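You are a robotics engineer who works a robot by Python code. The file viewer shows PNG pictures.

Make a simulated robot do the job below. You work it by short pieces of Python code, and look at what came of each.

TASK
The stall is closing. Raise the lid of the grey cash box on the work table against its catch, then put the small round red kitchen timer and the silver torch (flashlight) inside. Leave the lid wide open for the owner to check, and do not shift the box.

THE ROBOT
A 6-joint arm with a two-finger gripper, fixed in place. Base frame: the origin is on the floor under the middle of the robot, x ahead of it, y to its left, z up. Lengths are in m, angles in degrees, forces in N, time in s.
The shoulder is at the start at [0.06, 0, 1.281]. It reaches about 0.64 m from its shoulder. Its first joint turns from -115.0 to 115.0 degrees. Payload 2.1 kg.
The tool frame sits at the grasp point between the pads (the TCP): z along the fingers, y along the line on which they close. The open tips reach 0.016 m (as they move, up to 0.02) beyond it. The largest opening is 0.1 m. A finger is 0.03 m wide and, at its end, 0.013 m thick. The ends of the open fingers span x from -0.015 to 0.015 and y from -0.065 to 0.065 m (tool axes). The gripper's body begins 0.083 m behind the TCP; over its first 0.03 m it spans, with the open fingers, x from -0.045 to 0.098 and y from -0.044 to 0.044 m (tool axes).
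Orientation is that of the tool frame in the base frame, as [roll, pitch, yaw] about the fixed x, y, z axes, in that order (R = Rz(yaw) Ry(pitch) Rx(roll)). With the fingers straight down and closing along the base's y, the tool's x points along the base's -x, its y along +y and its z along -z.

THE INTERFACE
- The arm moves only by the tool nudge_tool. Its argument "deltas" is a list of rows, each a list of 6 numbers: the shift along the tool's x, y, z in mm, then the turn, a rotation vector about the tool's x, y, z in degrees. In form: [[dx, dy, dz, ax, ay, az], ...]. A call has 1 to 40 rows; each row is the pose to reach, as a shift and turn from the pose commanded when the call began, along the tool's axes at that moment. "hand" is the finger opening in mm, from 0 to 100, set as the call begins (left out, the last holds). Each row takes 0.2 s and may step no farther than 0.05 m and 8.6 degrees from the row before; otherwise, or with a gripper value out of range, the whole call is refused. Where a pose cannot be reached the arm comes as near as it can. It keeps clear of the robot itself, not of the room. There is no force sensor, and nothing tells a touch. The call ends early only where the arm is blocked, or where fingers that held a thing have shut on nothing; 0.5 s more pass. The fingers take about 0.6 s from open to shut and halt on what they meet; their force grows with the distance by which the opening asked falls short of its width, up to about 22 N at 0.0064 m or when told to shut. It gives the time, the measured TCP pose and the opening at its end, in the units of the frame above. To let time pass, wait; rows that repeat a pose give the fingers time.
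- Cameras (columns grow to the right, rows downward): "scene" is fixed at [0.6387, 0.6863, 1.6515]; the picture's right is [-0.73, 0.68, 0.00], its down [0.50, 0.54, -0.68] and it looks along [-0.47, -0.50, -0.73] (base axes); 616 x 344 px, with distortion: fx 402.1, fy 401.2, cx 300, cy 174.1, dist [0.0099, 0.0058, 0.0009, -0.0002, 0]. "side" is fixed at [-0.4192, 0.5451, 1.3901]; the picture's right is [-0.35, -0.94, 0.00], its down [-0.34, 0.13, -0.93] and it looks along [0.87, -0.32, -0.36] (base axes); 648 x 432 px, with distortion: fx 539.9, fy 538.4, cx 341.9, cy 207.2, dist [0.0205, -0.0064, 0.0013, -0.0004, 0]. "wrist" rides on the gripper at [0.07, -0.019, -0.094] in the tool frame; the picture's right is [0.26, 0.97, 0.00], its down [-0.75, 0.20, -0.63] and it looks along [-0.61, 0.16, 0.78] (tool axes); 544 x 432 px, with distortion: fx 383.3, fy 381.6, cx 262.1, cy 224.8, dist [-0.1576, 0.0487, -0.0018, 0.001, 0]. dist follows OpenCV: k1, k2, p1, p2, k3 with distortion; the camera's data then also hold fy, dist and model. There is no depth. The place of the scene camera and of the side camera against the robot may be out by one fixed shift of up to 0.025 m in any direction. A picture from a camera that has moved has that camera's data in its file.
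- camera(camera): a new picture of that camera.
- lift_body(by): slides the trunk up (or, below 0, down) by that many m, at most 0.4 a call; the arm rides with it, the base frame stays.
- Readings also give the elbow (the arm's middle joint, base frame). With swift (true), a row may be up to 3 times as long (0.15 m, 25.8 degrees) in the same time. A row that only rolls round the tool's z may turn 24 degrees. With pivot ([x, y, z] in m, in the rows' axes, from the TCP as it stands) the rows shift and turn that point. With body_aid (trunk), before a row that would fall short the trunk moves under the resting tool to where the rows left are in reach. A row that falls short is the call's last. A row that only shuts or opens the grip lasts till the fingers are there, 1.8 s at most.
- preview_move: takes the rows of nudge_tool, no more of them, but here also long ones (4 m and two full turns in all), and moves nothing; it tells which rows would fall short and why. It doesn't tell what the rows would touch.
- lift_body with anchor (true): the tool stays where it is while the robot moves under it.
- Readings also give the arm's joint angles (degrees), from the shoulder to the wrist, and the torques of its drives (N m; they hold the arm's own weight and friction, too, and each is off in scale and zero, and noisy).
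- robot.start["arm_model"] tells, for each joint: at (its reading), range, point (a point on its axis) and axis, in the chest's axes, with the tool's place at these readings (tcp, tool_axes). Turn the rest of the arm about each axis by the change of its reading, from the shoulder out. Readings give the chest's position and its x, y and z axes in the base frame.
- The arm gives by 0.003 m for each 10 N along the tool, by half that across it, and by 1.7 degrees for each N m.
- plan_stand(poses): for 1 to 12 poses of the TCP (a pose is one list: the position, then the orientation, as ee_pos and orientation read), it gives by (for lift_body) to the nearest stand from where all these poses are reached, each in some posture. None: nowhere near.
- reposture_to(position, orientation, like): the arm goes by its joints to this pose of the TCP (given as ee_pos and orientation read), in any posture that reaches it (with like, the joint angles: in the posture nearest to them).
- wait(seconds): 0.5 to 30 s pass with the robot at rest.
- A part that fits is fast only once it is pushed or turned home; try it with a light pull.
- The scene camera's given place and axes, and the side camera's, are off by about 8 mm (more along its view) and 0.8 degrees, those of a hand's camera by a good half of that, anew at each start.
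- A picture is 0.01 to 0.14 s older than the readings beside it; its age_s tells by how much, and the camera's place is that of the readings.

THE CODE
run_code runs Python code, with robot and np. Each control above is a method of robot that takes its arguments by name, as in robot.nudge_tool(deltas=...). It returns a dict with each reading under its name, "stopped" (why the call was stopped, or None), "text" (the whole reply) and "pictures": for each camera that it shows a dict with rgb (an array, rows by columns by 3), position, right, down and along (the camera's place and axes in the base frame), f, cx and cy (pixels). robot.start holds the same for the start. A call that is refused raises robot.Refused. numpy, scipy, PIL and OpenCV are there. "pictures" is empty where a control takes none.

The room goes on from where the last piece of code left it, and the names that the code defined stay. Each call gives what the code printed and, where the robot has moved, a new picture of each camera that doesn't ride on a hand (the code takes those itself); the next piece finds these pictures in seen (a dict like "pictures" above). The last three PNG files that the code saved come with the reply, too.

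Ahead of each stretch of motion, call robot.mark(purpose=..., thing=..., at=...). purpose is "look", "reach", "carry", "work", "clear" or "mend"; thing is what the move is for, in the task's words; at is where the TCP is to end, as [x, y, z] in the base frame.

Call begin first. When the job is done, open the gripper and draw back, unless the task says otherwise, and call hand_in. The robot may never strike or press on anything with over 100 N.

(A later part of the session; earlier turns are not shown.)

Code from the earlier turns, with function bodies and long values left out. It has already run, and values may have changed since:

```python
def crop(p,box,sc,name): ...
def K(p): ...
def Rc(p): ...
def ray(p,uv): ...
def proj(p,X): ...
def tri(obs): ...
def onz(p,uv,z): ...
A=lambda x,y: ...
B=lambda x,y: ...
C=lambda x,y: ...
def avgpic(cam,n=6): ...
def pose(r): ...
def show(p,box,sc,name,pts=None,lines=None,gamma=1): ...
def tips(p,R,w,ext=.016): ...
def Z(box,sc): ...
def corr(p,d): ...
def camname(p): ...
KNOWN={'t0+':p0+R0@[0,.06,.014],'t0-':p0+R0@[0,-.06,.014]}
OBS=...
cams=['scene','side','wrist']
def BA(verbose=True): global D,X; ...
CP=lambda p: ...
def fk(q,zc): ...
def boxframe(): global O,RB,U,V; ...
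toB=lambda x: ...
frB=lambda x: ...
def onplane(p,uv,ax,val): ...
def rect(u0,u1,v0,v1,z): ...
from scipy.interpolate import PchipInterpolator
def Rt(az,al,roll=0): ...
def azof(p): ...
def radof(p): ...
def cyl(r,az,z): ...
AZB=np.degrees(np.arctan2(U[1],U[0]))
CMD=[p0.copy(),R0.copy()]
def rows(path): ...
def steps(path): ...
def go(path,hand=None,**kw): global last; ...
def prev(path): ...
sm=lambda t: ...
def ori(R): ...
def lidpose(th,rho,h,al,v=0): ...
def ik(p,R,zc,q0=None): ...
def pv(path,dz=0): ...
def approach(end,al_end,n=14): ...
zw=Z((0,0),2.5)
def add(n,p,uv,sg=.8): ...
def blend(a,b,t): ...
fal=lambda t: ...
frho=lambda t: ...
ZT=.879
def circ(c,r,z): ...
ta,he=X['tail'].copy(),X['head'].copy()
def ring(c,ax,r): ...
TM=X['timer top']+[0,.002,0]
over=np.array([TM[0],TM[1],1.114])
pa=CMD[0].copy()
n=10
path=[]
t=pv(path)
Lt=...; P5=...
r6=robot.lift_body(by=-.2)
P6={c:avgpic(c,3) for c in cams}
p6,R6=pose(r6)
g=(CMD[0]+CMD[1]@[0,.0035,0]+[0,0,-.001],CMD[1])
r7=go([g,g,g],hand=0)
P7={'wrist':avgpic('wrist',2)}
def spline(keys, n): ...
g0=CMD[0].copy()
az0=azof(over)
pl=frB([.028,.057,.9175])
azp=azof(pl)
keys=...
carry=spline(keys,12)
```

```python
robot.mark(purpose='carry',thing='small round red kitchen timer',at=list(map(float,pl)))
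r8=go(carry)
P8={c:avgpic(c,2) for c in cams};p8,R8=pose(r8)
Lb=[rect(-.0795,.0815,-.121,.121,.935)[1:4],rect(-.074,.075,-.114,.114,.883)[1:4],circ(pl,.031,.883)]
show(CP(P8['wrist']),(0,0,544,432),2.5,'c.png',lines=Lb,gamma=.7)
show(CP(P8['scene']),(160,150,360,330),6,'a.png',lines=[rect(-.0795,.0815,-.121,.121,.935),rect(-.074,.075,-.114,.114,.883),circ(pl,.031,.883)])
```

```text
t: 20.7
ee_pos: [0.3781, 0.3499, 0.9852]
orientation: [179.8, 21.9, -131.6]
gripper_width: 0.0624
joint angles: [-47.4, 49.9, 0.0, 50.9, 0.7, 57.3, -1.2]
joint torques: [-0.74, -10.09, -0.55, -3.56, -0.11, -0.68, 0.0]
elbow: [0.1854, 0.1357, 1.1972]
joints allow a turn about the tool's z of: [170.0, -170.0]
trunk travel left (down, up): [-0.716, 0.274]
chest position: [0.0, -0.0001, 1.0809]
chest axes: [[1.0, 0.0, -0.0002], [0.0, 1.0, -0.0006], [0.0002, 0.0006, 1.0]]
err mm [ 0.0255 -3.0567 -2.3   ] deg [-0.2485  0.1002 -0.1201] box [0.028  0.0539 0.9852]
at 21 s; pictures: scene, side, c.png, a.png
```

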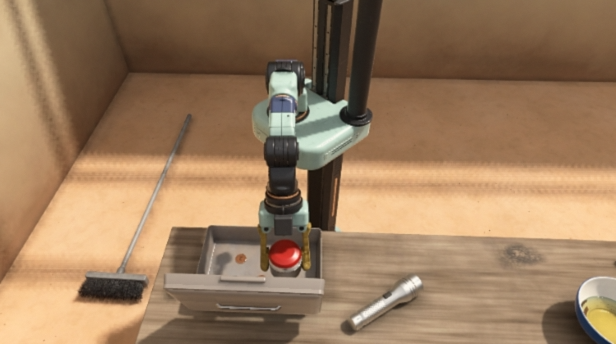

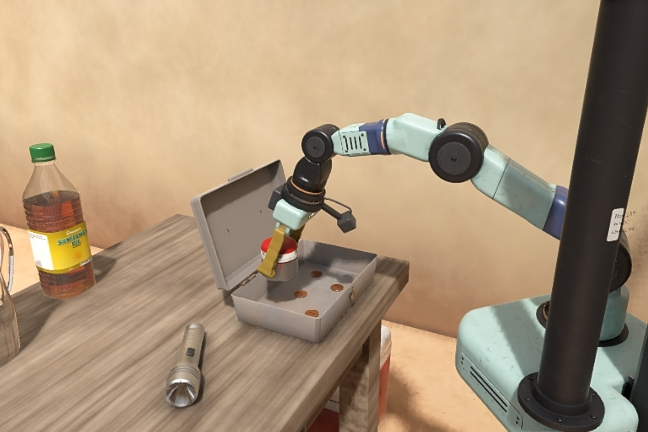

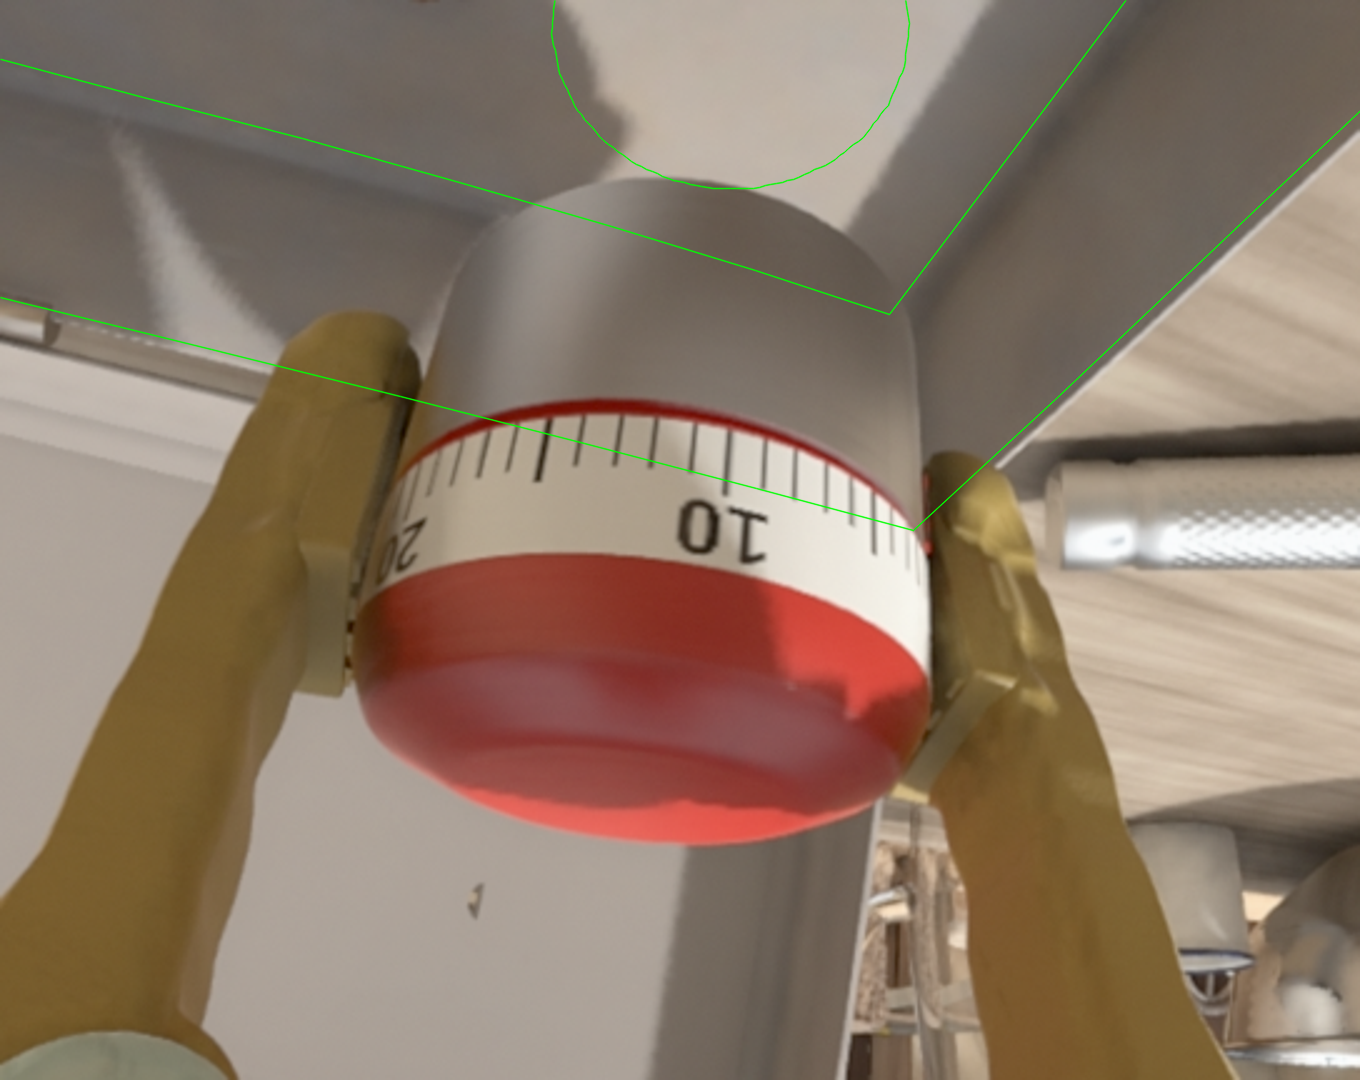

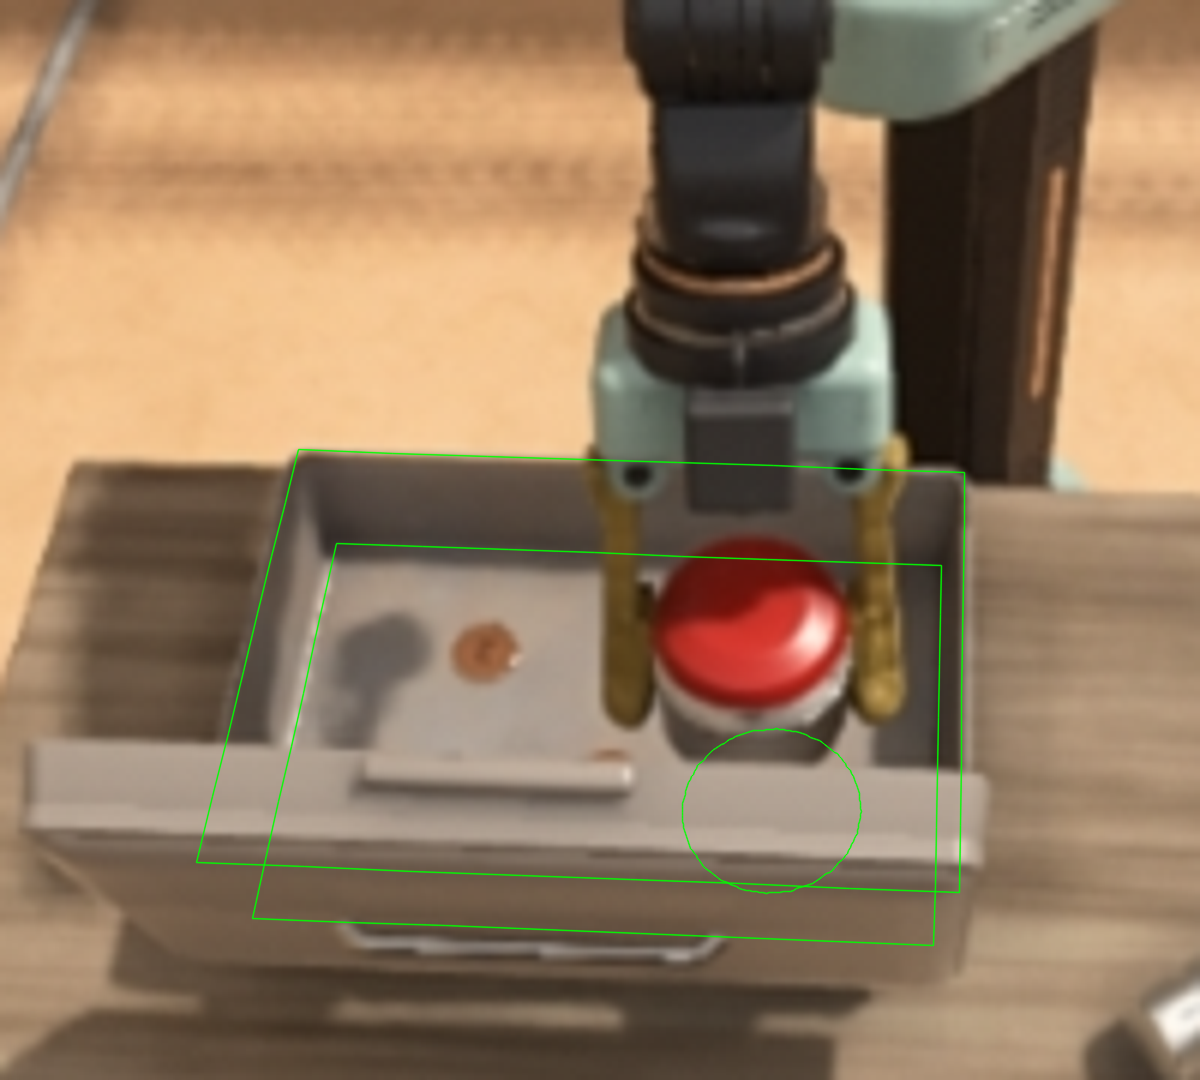

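```python
pl=frB([.033,.062,.9175]);tgt=(pl,Rt(47,68))
robot.mark(purpose='carry',thing='small round red kitchen timer',at=list(map(float,pl)))
r9=go([blend(CMD,tgt,t) for t in (.15,.4,.65,.83,.94,1)])
P9={c:avgpic(c,2) for c in ['wrist','side']};p9,R9=pose(r9)
show(CP(P9['wrist']),(0,0,544,432),2,'c.png',gamma=.7)
show(CP(P9['side']),(200,190,400,360),6,'b.png')
```

```text
t: 22.2
ee_pos: [0.3752, 0.3555, 0.9179]
orientation: [-180.0, 22.0, -133.0]
gripper_width: 0.0624
joint angles: [-48.8, 55.7, 0.0, 59.3, -1.0, 42.9, 2.5]
joint torques: [-0.91, -8.72, -0.48, -3.28, 0.01, -0.48, -0.03]
elbow: [0.1907, 0.1501, 1.1771]
joints allow a turn about the tool's z of: [170.0, -170.0]
trunk travel left (down, up): [-0.716, 0.274]
chest position: [-0.0001, -0.0005, 1.0809]
chest axes: [[1.0, 0.0, 0.0], [0.0, 1.0, -0.0002], [0.0, 0.0002, 1.0]]
err mm [-3.1073 -2.0331  0.4   ] deg [ 0.  0. -0.] box [0.0299 0.06   0.9179]
at 22 s; pictures: scene, side, c.png, b.png
```

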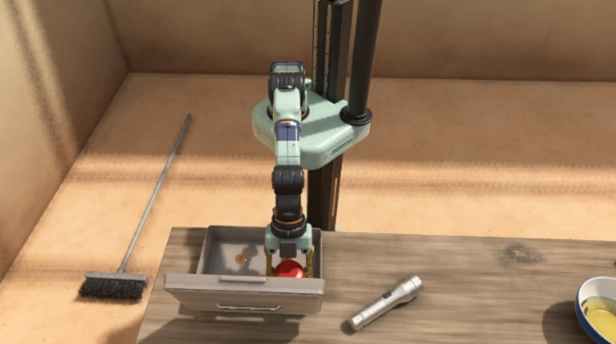

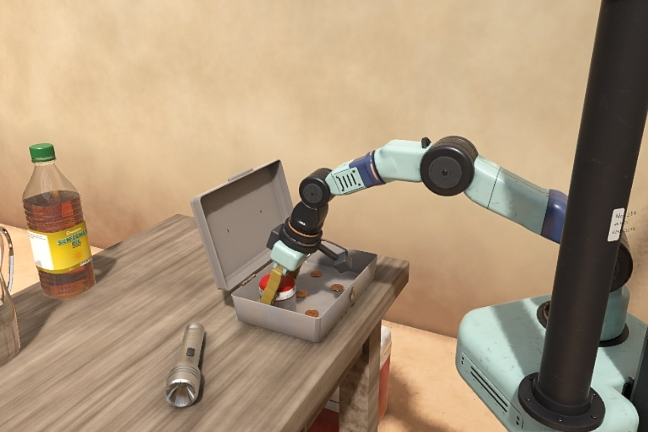

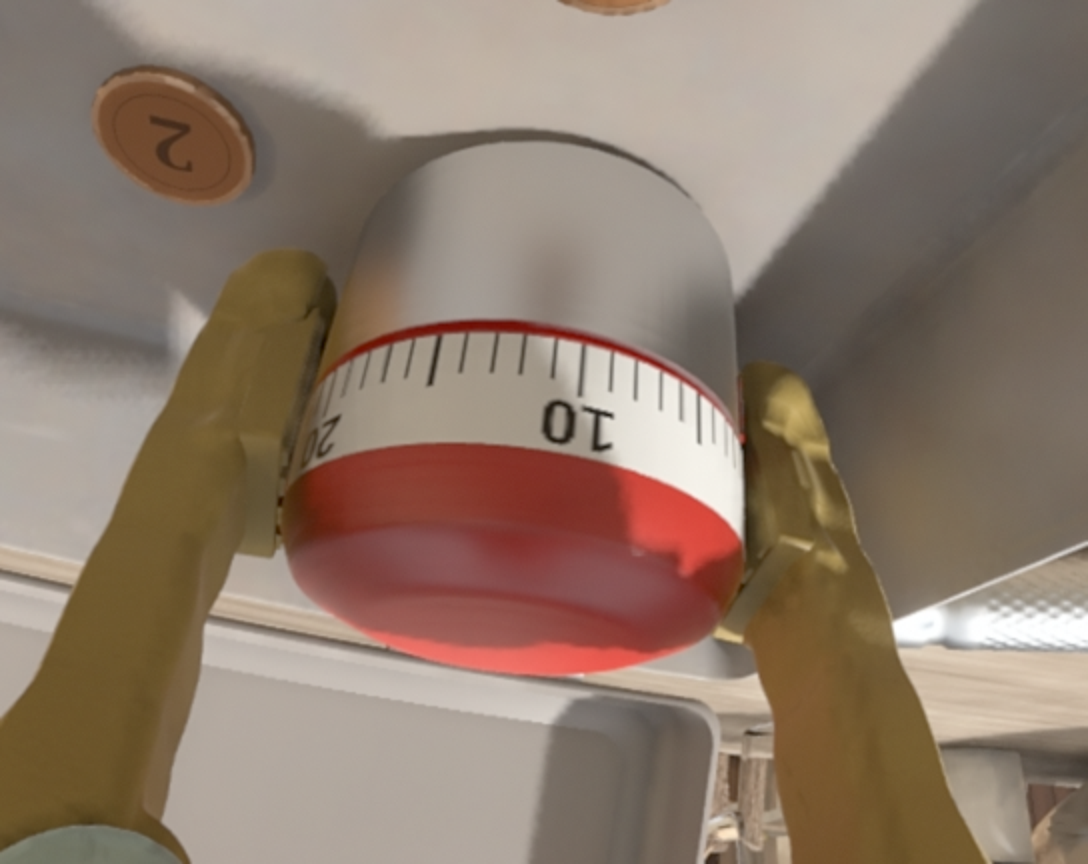

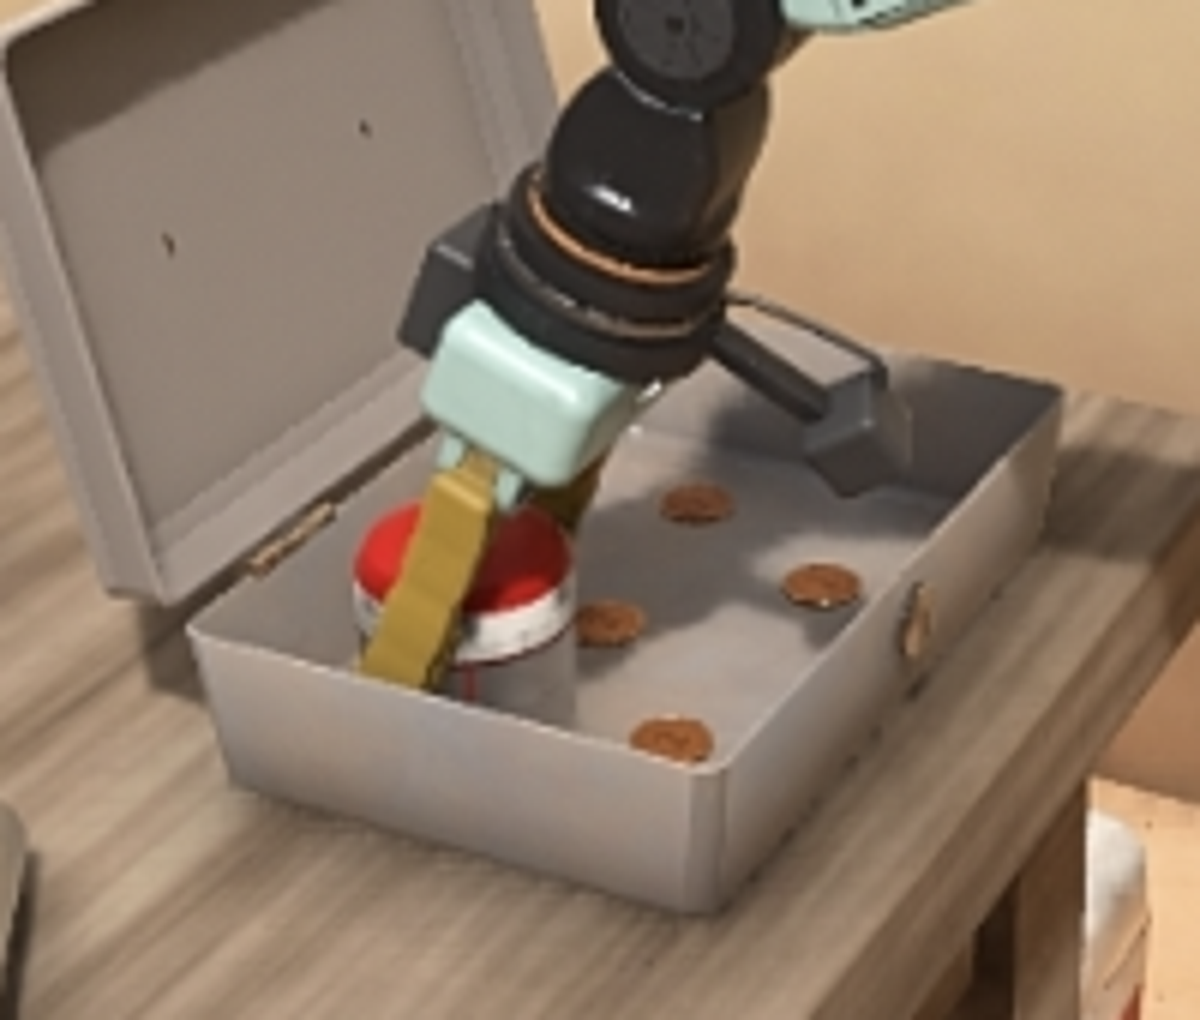

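```python
ax=(he-ta)/np.linalg.norm(he-ta)
azT=np.degrees(np.arctan2(ax[1],ax[0]))-90
GT=ta+(he-ta)*.53; GT[2]=ZT+.0205
RT=Rt(azT,54,90)
gp=GT-RT@[0,0,.015]
pre=gp-RT@[0,0,.028]+[0,0,.004]
print(azT,GT,radof(GT),'wrist',radof(gp-RT@[0,0,.22]),(gp-RT@[0,0,.22])[2],toB(pre))
seat=(CMD[0]+[0,0,-.0015],CMD[1])
up=frB([.018,.064,.995])
out=[seat]*4+[(seat[0]+(up-seat[0])*t,seat[1]) for t in(.12,.42,.78,1)]
keys=[(0,up,47,68,0),(.42,frB([.0,.16,1.005]),62,64,35),(.75,frB([.022,.226,.968]),azT-2,56,80),(1,pre,azT,54,90)]
trav=spline(keys,17)
t=pv(out+trav+[(gp,RT)]);print(t,steps(out+trav))
if t.startswith('every') and steps(out+trav)[1]<8.6:
    robot.mark(purpose='clear',thing='small round red kitchen timer',at=list(map(float,up)))
    r10=go(out,hand=75)
    if r10['stopped'] is None:
        robot.mark(purpose='reach',thing='silver torch',at=list(map(float,gp)))
        r11=go(trav,hand=38)
        P11={c:avgpic(c,4) for c in cams};p11,R11=pose(r11)
        Lt=[ring(ta+(he-ta)*t,he-ta,r) for t,r in [(0.03,.0145),(.53,.0145),(1,.0215)]]
        sp=[p11+R11@[x*.0095,y*.0262,.014] for x in(-1,1) for y in(-1,1)]
        show(CP(P11['wrist']),(0,0,544,432),2.5,'c.png',lines=Lt,pts=sp)
        show(CP(P11['side']),(140,270,280,420),8,'b.png',lines=Lt,pts=sp)
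        show(CP(P11['scene']),(325,220,435,340),9,'a.png',lines=Lt,pts=sp)
```

```text
78.03780624426685 [0.2625 0.5183 0.8995] 0.5564743111331701 wrist 0.42071339160861704 1.0896189936781127 [0.0428 0.2411 0.9383]
every row is in reach (np.float64(0.028957071675153916), np.float64(9.106134656646246))
at 22 s; pictures: scene, side
```

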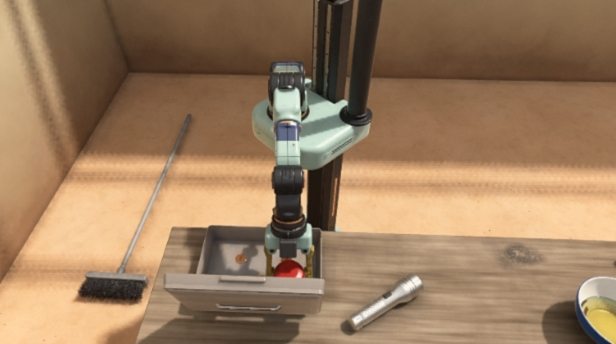

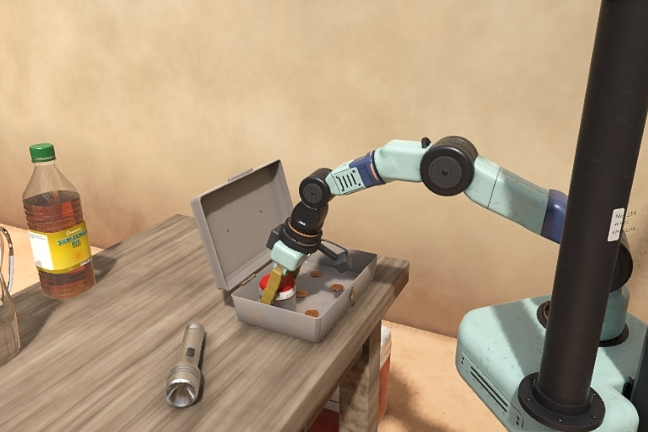

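```python
keys=[(0,up,47,68,0),(.42,frB([.0,.16,1.005]),62,63,40),(.75,frB([.022,.226,.968]),azT-3,56.5,76),(1,pre,azT,54,90)]
trav=spline(keys,16)
t=pv(out+trav+[(gp,RT)]);print(t,steps(out+trav))
if t.startswith('every') and steps(out+trav)[1]<8.6:
    robot.mark(purpose='clear',thing='small round red kitchen timer',at=list(map(float,up)))
    r10=go(out,hand=75)
    if r10['stopped'] is None:
        robot.mark(purpose='reach',thing='silver torch',at=list(map(float,gp)))
        r11=go(trav,hand=38)
        P11={c:avgpic(c,4) for c in cams};p11,R11=pose(r11)
        Lt=[ring(ta+(he-ta)*t,he-ta,r) for t,r in [(0.03,.0145),(.53,.0145),(1,.0215)]]
        sp=[p11+R11@[x*.0095,y*.0262,.014] for x in(-1,1) for y in(-1,1)]
        show(CP(P11['wrist']),(0,0,544,432),2.5,'c.png',lines=Lt,pts=sp)
        show(CP(P11['side']),(140,270,280,420),8,'b.png',lines=Lt,pts=sp)
        show(CP(P11['scene']),(325,220,435,340),9,'a.png',lines=Lt,pts=sp)
```

```text
every row is in reach (np.float64(0.028957071675153916), np.float64(6.724182668676608))
t: 24.3
ee_pos: [0.3646, 0.346, 0.9951]
orientation: [-180.0, 22.0, -133.0]
gripper_width: 0.0754
joint angles: [-49.1, 44.6, 0.0, 58.4, -1.0, 54.8, 2.6]
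joint torques: [-0.28, -8.23, -0.55, -3.55, -0.03, -0.4, -0.08]
elbow: [0.1743, 0.1325, 1.2136]
joints allow a turn about the tool's z of: [170.0, -170.0]
trunk travel left (down, up): [-0.716, 0.274]
chest position: [-0.0001, -0.0003, 1.0809]
chest axes: [[1.0, 0.0, -0.0001], [0.0, 1.0, -0.0003], [0.0001, 0.0003, 1.0]]
err mm [-2.3253 -3.3544  0.1   ] deg [ 0.  0. -0.] box [0.0157 0.0606 0.9951]
t: 27.8
ee_pos: [0.2558, 0.4912, 0.9368]
orientation: [144.1, 0.2, 167.9]
gripper_width: 0.0384
joint angles: [-65.2, 60.0, 0.0, 52.4, 13.5, 33.1, 68.2]
joint torques: [-0.65, -10.03, -0.47, -3.31, 0.07, -0.77, -0.03]
elbow: [0.1492, 0.1843, 1.1636]
joints allow a turn about the tool's z of: [100.0, -240.0]
trunk travel left (down, up): [-0.716, 0.274]
chest position: [0.0, -0.0003, 1.0809]
chest axes: [[1.0, 0.0, -0.0001], [0.0, 1.0, -0.0004], [0.0001, 0.0004, 1.0]]
err mm [-2.684  -0.6403 -1.4877] deg [ 0.1002 -0.2428 -0.0059] box [0.0402 0.2404 0.9368]
at 28 s; pictures: scene, side, c.png, b.png, a.png
```

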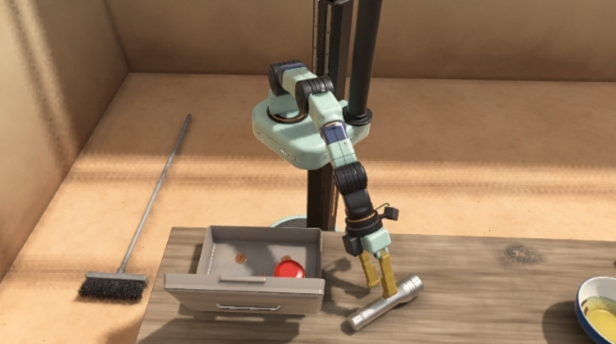

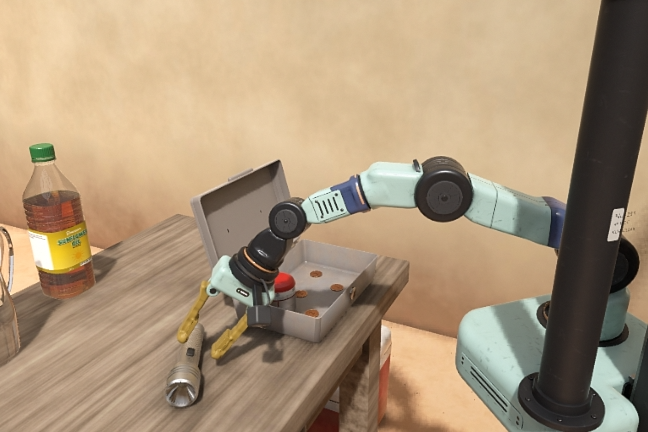

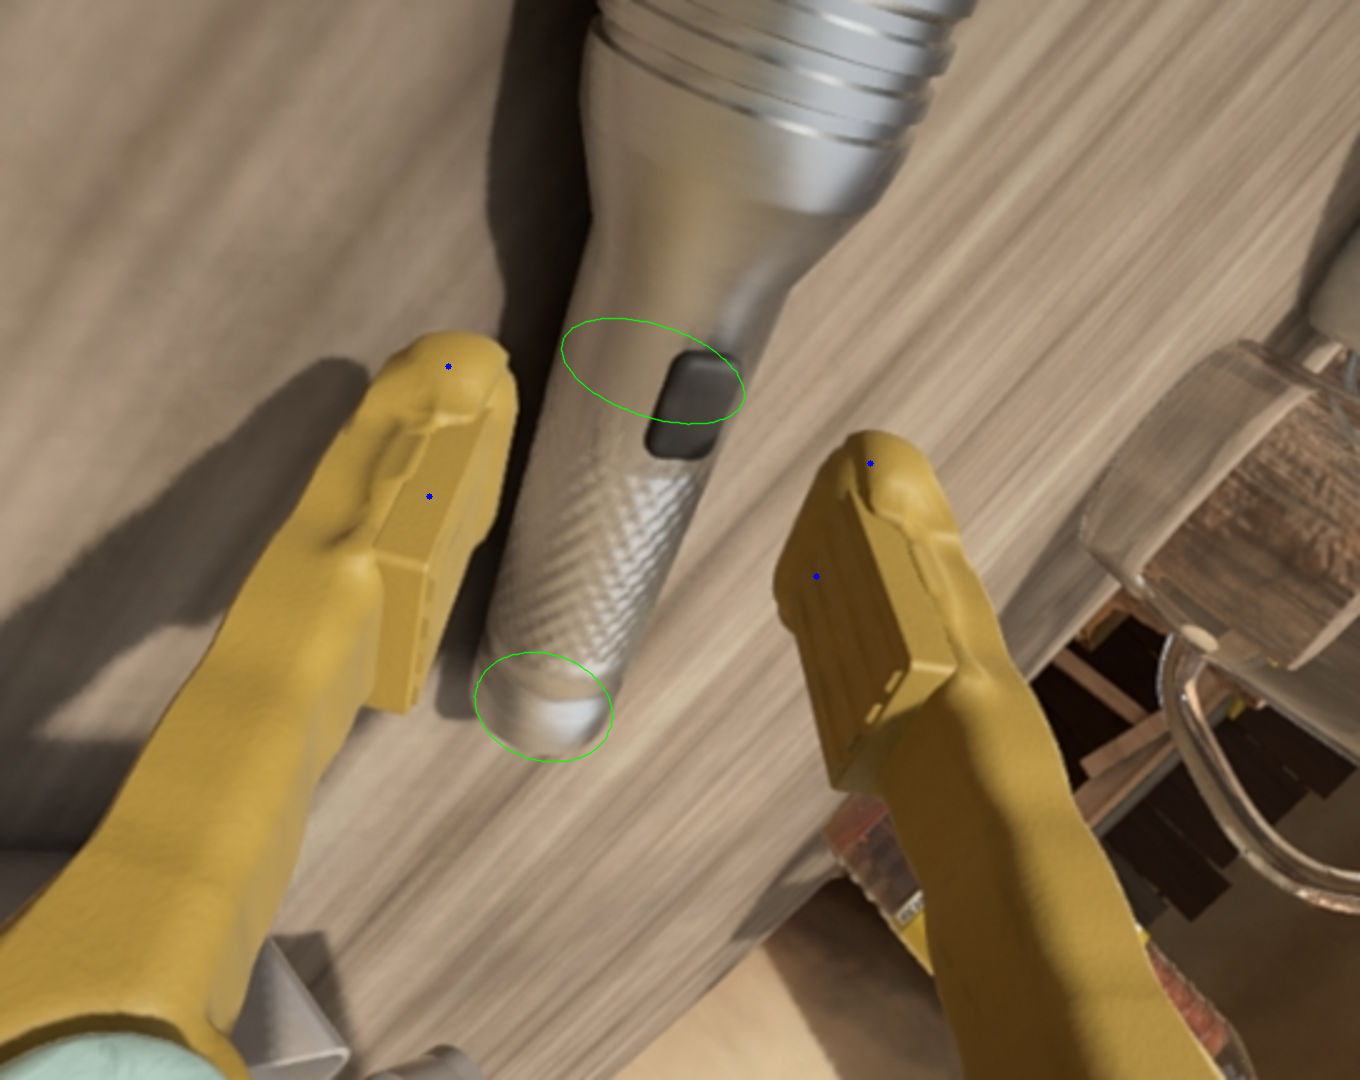

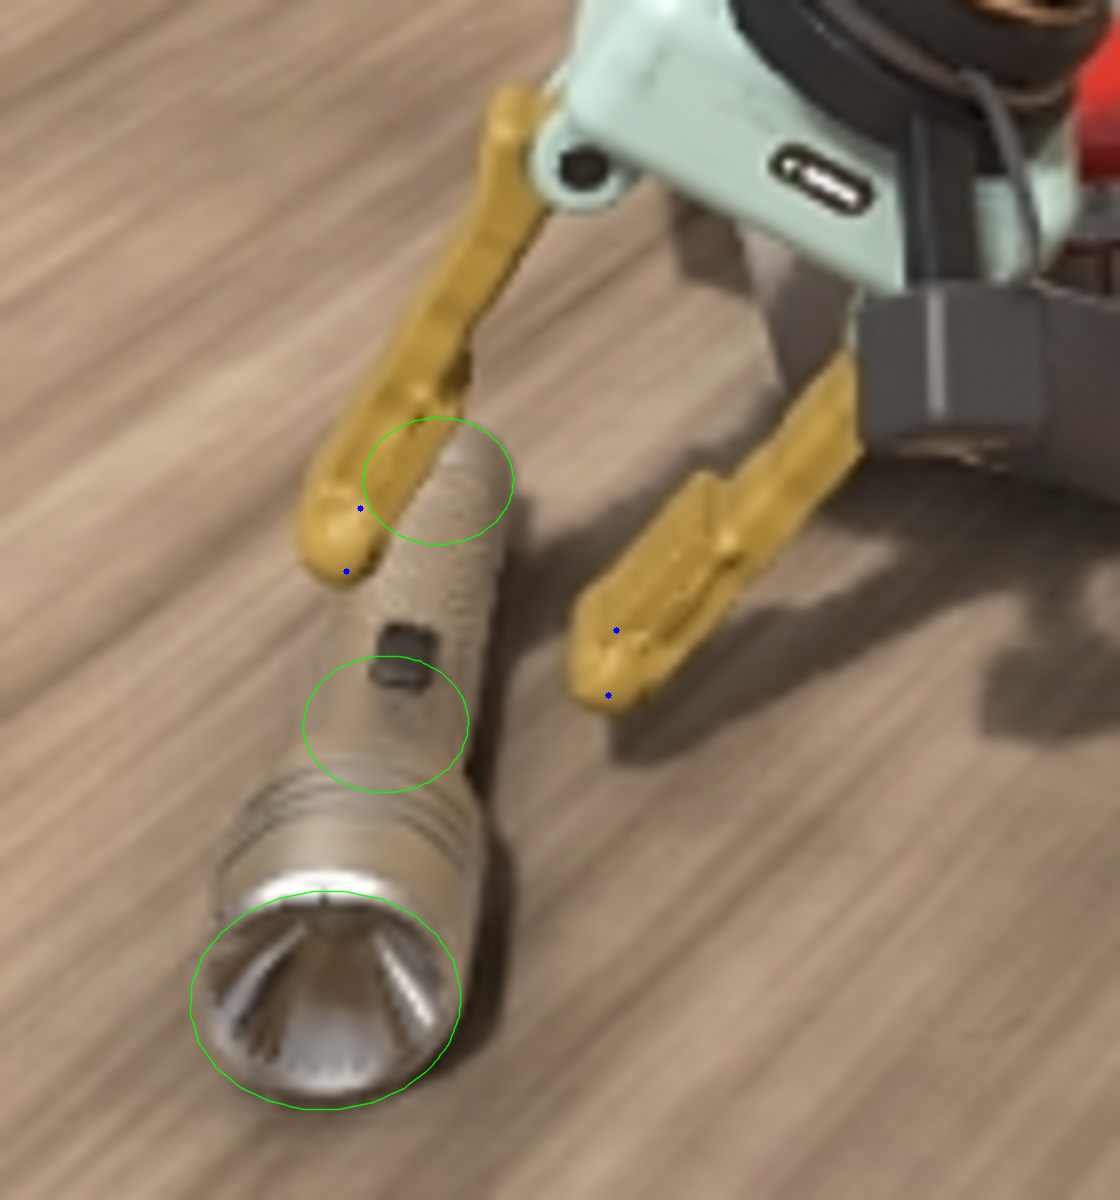

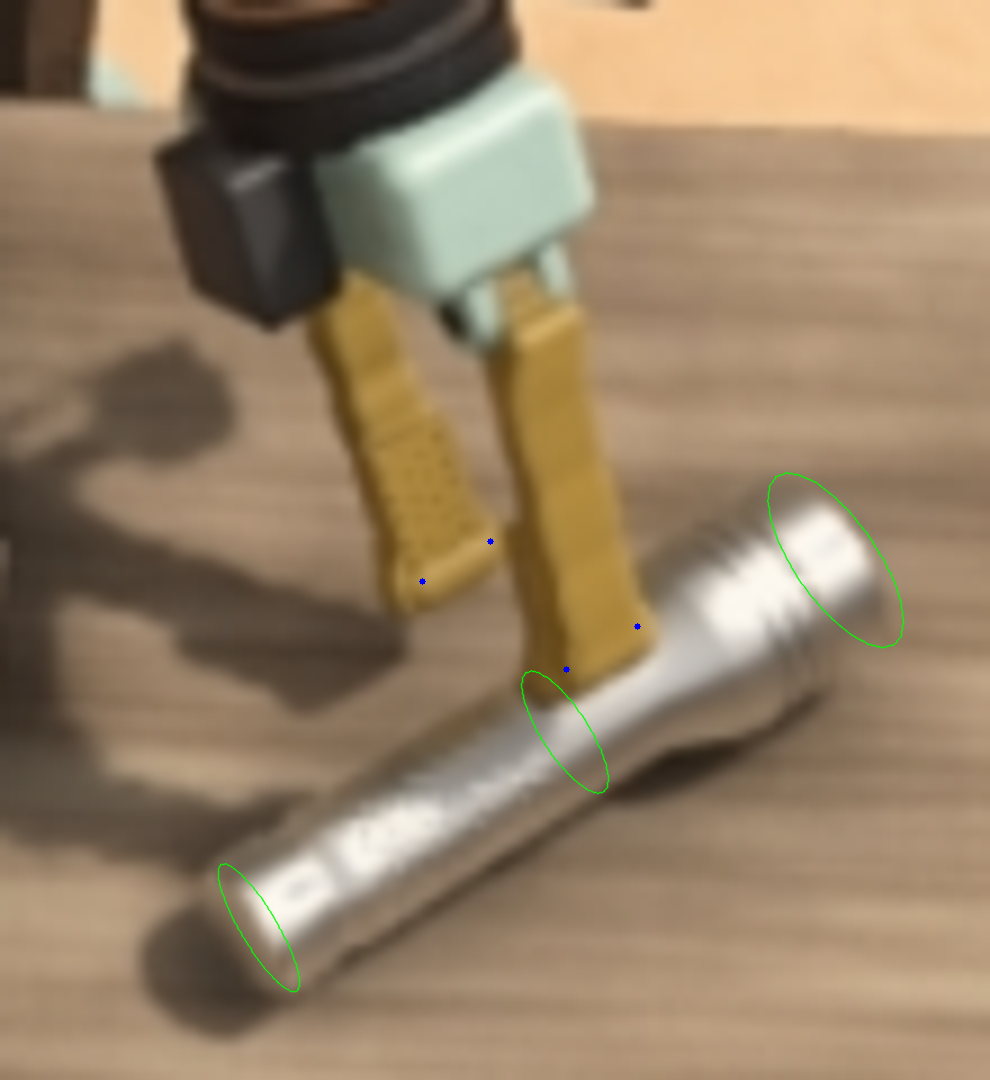

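```python
zb=Z((140,270),8);za=Z((325,220),9)
for n,(x,y) in {'u-':(-1,-1),'u+':(-1,1),'l-':(1,-1),'l+':(1,1)}.items(): KNOWN['t11'+n]=p11+R11@[x*.0095,y*.0264,.0135]
add('t11l+',P11['side'],zb(337,545),.7);add('t11l-',P11['side'],zb(610,672),.7)
add('t11u-',P11['scene'],za(408,587),.8);add('t11l-',P11['scene'],za(484,543),.8);add('t11u+',P11['scene'],za(553,675),.8);add('t11l+',P11['scene'],za(632,628),.8)
add('switch',P11['wrist'],zw(699,405),2.5);add('switch',P5['wrist'],zw(670,240),1.5);add('switch',P6['wrist'],zw(592,828),2.5)
print('wrist only',tri([(CP(P11['wrist']),zw(699,405)),(CP(P5['wrist']),zw(670,240)),(CP(P6['wrist']),zw(592,828))]))
for n in('l+','l-'): print(n,KNOWN['t11'+n],tri([(CP(o[2]),o[3]) for o in OBS if o[0]=='t11'+n]))
Dold,Xold=dict(D),dict(X)
BA()
```

```text
wrist only (array([0.2568, 0.5151, 0.916 ]), [array([ 1.8, -3. ]), array([ 0.1, -1.2]), array([-1.9,  1.3])])
l+ [0.2526 0.5218 0.9413] (array([0.2557, 0.5226, 0.9446]), [array([ 0.2, -0.1]), array([0.1, 0.1])])
l- [0.2438 0.48   0.9104] (array([0.2465, 0.48  , 0.9128]), [array([-0.3,  0.1]), array([-0.2, -0.2])])
{'scene': array([-0.0031, -0.0125,  0.0132,  0.0007, -0.006 , -0.0009]), 'side': array([ 0.0168, -0.0002, -0.0047,  0.0009, -0.0054, -0.0061]), 'wrist': array([ 0.    , -0.0026,  0.0104, -0.0036,  0.0002, -0.0011])}
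t0+ [0.3308 0.0986 1.2848] [[-0.1, -0.2], [-0.3, 0.5]]
t0- [ 0.3308 -0.0214  1.2848] [[-1.2, -1.4], [2.1, -0.2]]
t1u- [0.3329 0.1922 0.9229] [[0.0, 1.7], [0.1, 0.0]]
t1u+ [0.2992 0.2324 0.9229] [[-1.2, 2.0], [0.1, 0.0]]
t1l- [0.3225 0.1836 0.9094] [[3.0, 3.9]]
t1l+ [0.2889 0.2237 0.9095] [[-0.2, -0.8], [-2.2, 0.8]]
t11u- [0.2624 0.476  0.9104] [[0.6, -0.3]]
t11u+ [0.2712 0.5179 0.9414] [[0.4, -0.2]]
t11l- [0.2438 0.48   0.9104] [[-0.2, 1.1], [-0.4, 0.2]]
t11l+ [0.2526 0.5218 0.9413] [[1.1, 1.2], [-0.5, 0.3]]
FR [0.4245 0.1504 0.9556] [[0.3, -0.7], [0.2, 0.5], [0.0, 0.7]]
FL [0.2539 0.3216 0.9564] [[-0.5, 0.3], [-1.4, -0.1], [-0.2, -0.8]]
BL [0.3661 0.4335 0.9555] [[0.1, -0.1], [-0.1, -0.2]]
BR [0.5355 0.2639 0.956 ] [[0.5, -0.2], [0.0, 0.7], [-0.2, 0.7]]
hR [0.4339 0.2542 0.9637] [[-0.1, -0.2], [-0.5, -0.1], [-0.1, -0.1]]
hL [0.358  0.3312 0.9636] [[-0.2, 0.0], [0.1, 0.1], [0.2, 0.0]]
tablecorner [0.4753 0.0553 0.8792] [[0.1, -0.2], [-0.5, 0.1], [-0.2, -0.0]]
timer top [0.2218 0.3905 0.9397] [[0.1, 0.1], [0.1, -0.0]]
switch [0.2568 0.5142 0.9161] [[0.5, -0.1], [-0.2, -0.2], [-0.4, -0.9], [-0.1, -1.6], [-2.9, 0.5]]
BLbottom [0.3692 0.4256 0.8788] [[0.2, 0.2], [0.2, -0.1]]
lipL [0.3102 0.2551 0.9419] [[-0.3, -0.5], [-0.2, -0.2], [1.4, -0.9]]
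lipR [0.357  0.2063 0.9419] [[0.5, 0.2], [0.2, 0.3]]
tail [0.345  0.5009 0.8961] [[-0.2, -0.1], [-0.2, 0.1]]
head [0.1839 0.534  0.9026] [[-0.5, -0.3], [-0.3, 0.1]]
seamFL [0.2524 0.3195 0.9337] [[0.8, -2.1], [0.7, -0.6], [0.4, 0.4]]
lock [0.3354 0.2317 0.9136] [[-0.0, -0.6], [0.1, -0.8], [0.4, -0.0]]
botFL [0.262  0.3219 0.8812] [[-0.8, 1.1], [0.2, 0.9]]
botFR [0.4184 0.1579 0.8833] [[0.5, -0.6], [0.3, -3.3]]
cap [0.5788 0.7057 1.1463] [[0.8, -1.0], [0.2, -0.5]]
at 28 s; pictures: none, as the robot has not moved
```

```python
ta,he=X['tail'].copy(),X['head'].copy()
GT=ta+(he-ta)*.5
loc=R11.T@(GT-(p11+[0,0,.0015]));print('torch in tool',loc)
d=np.array([loc[0],loc[1],0]);d[2]=(-.0235-(R11@d)[2])/R11[2,2];print(d)
tgt=(CMD[0]+R11@d,RT)
print('wrist radial',radof(tgt[0]-RT@[0,0,.22]))
path=[blend(CMD,tgt,t) for t in (.25,.58,.83,.96,1)]
t=pv(path+[(tgt[0]+RT@[0,0,.004],RT)]);print(t)
if t.startswith('every'):
    robot.mark(purpose='reach',thing='silver torch',at=list(map(float,tgt[0])))
    r12=go(path)
    P12={c:avgpic(c,4) for c in cams};p12,R12=pose(r12)
    Lt=[ring(ta+(he-ta)*t,he-ta,r) for t,r in [(.56,.0145)]]
    show(CP(P12['wrist']),(0,0,544,432),2.5,'c.png',lines=Lt)
    show(CP(P12['side']),(155,305,245,395),12,'b.png',lines=Lt)
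    print('torch in tool',R12.T@(GT-(p12+[0,0,.0015])))
```

```text
torch in tool [-0.0028 -0.0006  0.0477]
[-0.0028 -0.0006  0.0286]
wrist radial 0.4211597512510111
every row is in reach
t: 29.1
ee_pos: [0.2633, 0.505, 0.9143]
orientation: [144.0, 0.3, 168.0]
gripper_width: 0.0384
joint angles: [-65.2, 70.8, 0.0, 36.7, 11.9, 37.8, 70.0]
joint torques: [-0.18, -9.86, -0.48, -3.49, 0.16, -0.7, -0.06]
elbow: [0.15, 0.1941, 1.1248]
joints allow a turn about the tool's z of: [100.0, -240.0]
trunk travel left (down, up): [-0.716, 0.274]
chest position: [-0.0001, -0.0003, 1.0809]
chest axes: [[1.0, 0.0, 0.0], [0.0, 1.0, -0.0004], [0.0, 0.0004, 1.0]]
err mm [-2.838  -2.6182 -0.4877] deg [ 0.0001 -0.2649 -0.1457] box [0.0552 0.245  0.9143]
torch in tool [0.0016 0.0004 0.0206]
at 29 s; pictures: scene, side, c.png, b.png
```

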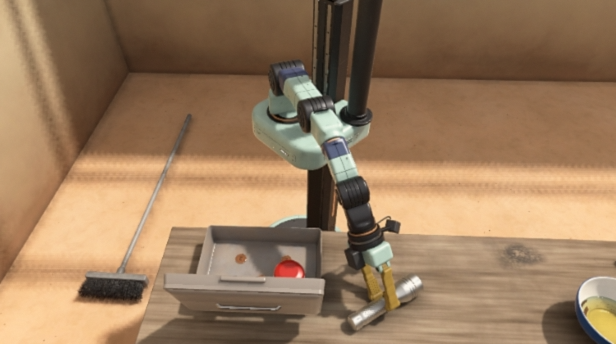

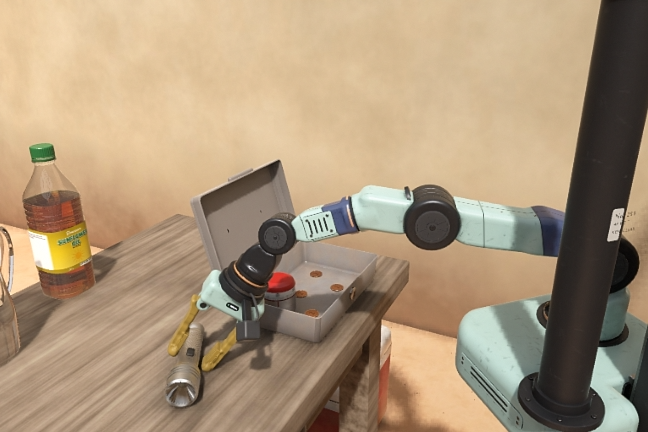

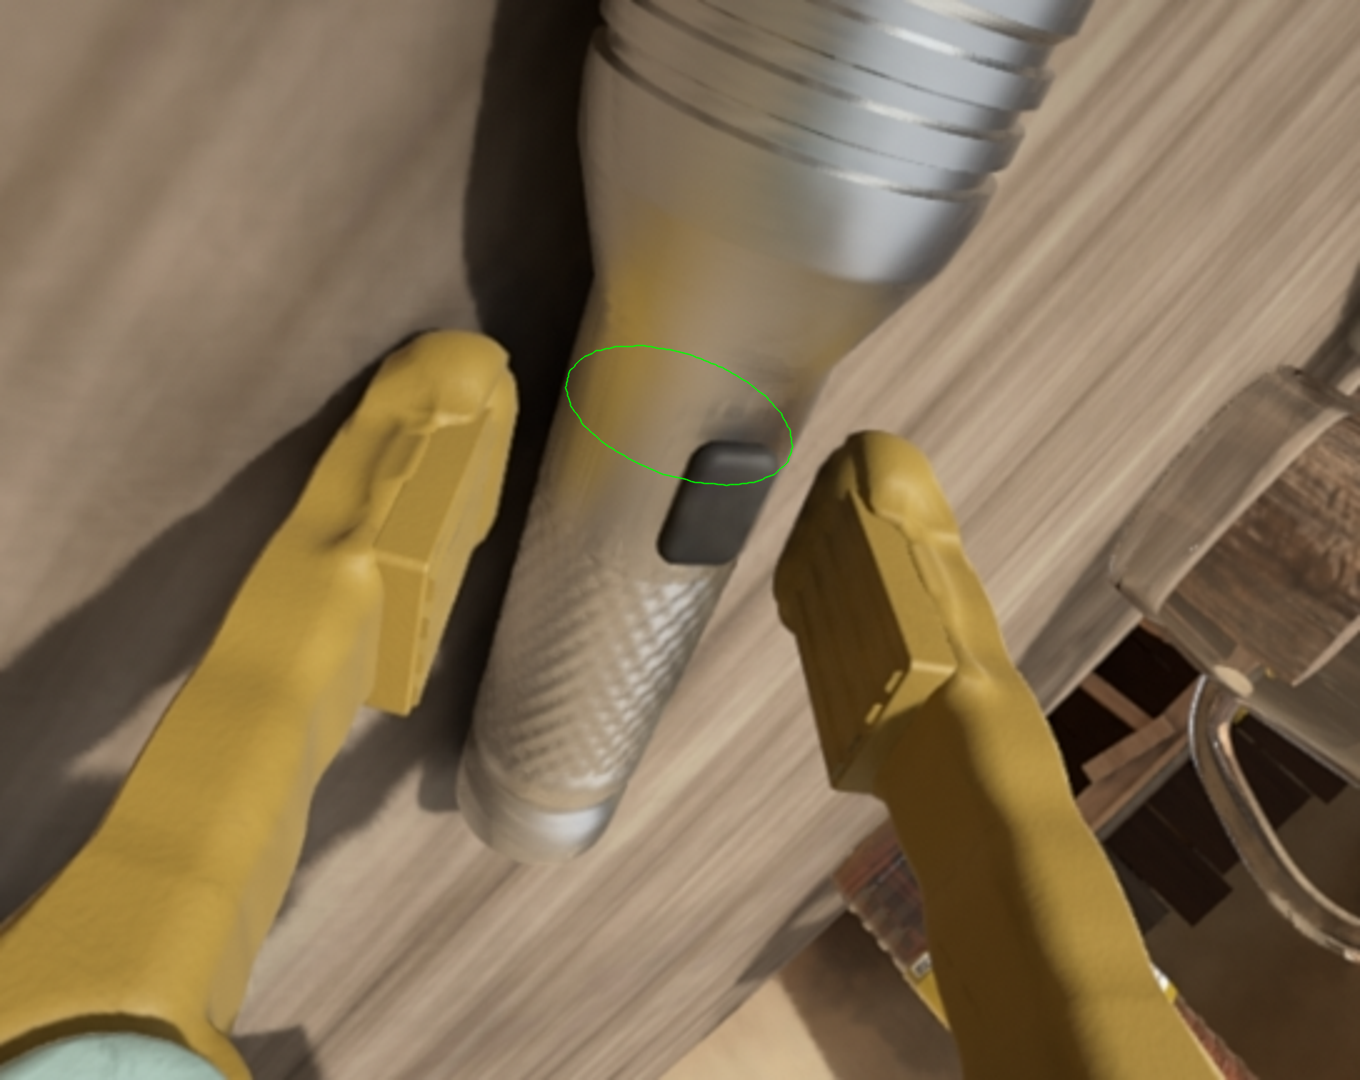

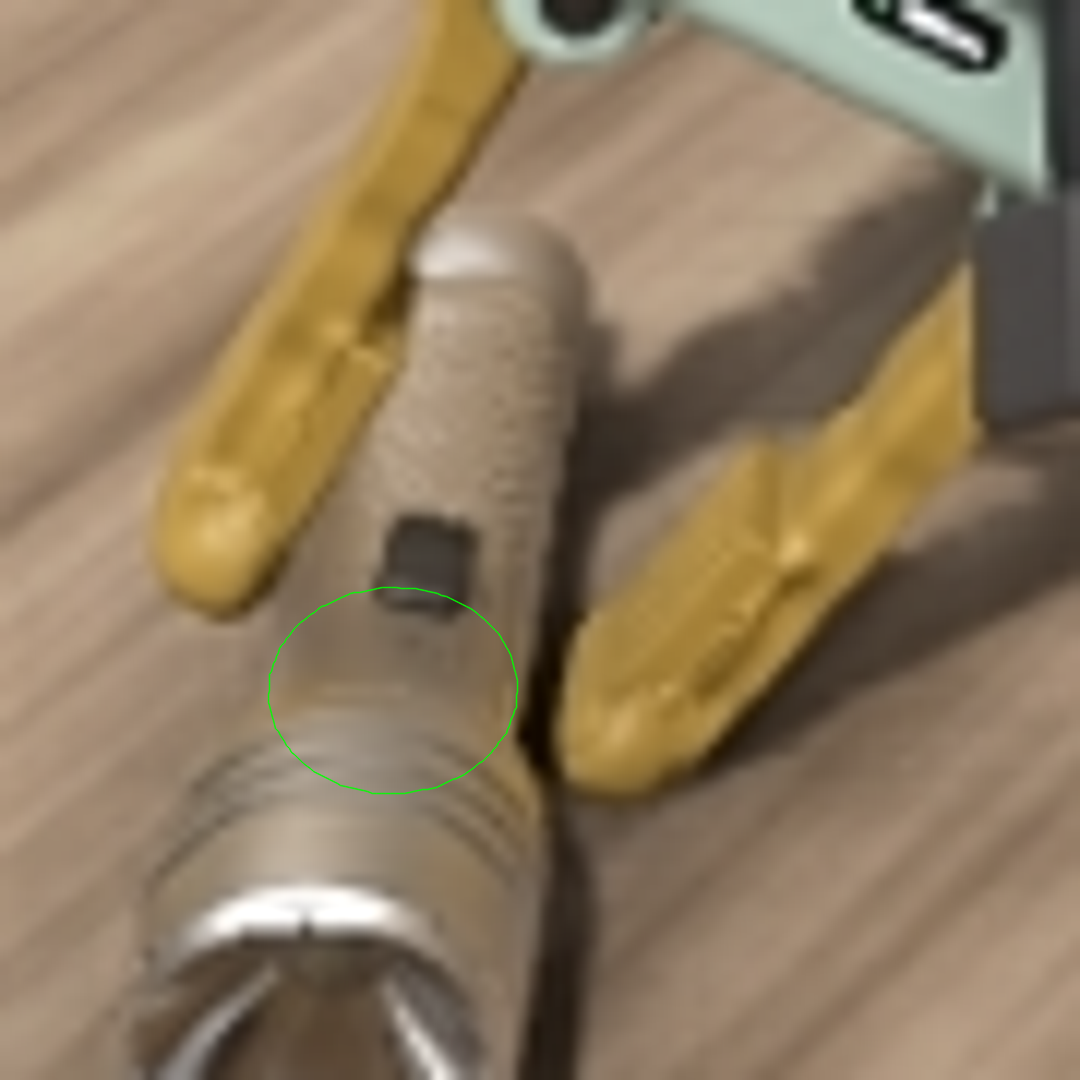

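```python
c0=CMD[0].copy();RT2=Rt(azT,53.5,90)
tgt=(c0+RT@[0,.0003,.006],RT2)
path=[blend(CMD,tgt,t) for t in (.25,.45,.7,1)]
t=pv(path+[(tgt[0]+RT@[0,0,.001],RT2)]);print(t)
if t.startswith('every'):
    robot.mark(purpose='reach',thing='silver torch',at=list(map(float,tgt[0])))
    r13=go(path,hand=33)
    if r13['stopped'] is None:
        g=(CMD[0]+RT@[0,0,.001],RT2)
        r14=go([blend(CMD,g,.5),g],hand=0)
    P14={c:avgpic(c,3) for c in ['side','wrist']};p14,R14=pose(last)
    show(CP(P14['wrist']),(0,0,544,432),2.5,'c.png',lines=Lt)
    show(CP(P14['side']),(155,305,245,395),12,'b.png',lines=Lt)
    print('torch in tool',R14.T@(GT-(p14+[0,0,.0015])))
```

```text
every row is in reach
t: 30.3
ee_pos: [0.2639, 0.5084, 0.9112]
orientation: [143.3, 0.1, 167.8]
gripper_width: 0.0328
joint angles: [-65.1, 73.6, 0.0, 32.3, 12.1, 38.9, 70.1]
joint torques: [-0.21, -8.26, -0.47, -2.33, 0.0, -0.73, -0.12]
elbow: [0.151, 0.1989, 1.1142]
joints allow a turn about the tool's z of: [100.0, -240.0]
trunk travel left (down, up): [-0.716, 0.274]
chest position: [-0.0017, -0.001, 1.0804]
chest axes: [[1.0, 0.0001, 0.001], [-0.0001, 1.0, 0.0012], [-0.001, -0.0012, 1.0]]
err mm [-3.1689 -2.6957  1.09  ] deg [-0.1998 -0.2221  0.1313] box [0.058  0.247  0.9112]
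t: 31.5
ee_pos: [0.2632, 0.511, 0.9091]
orientation: [143.3, 0.1, 168.0]
gripper_width: 0.0296
joint angles: [-65.2, 75.6, 0.0, 28.5, 11.7, 40.6, 70.7]
joint torques: [-0.11, -7.33, -0.6, -2.5, 0.09, -0.4, -0.09]
elbow: [0.151, 0.1978, 1.1049]
joints allow a turn about the tool's z of: [100.0, -240.0]
trunk travel left (down, up): [-0.716, 0.274]
chest position: [-0.0013, -0.0008, 1.0803]
chest axes: [[1.0, 0.0, 0.0006], [0.0, 1.0, 0.001], [-0.0006, -0.001, 1.0]]
err mm [-2.3322 -0.6768 -0.2009] deg [-0.2    -0.1028 -0.0293] box [0.0593 0.2493 0.9091]
torch in tool [ 0.0002 -0.0015  0.013 ]
at 32 s; pictures: scene, side, c.png, b.png
```

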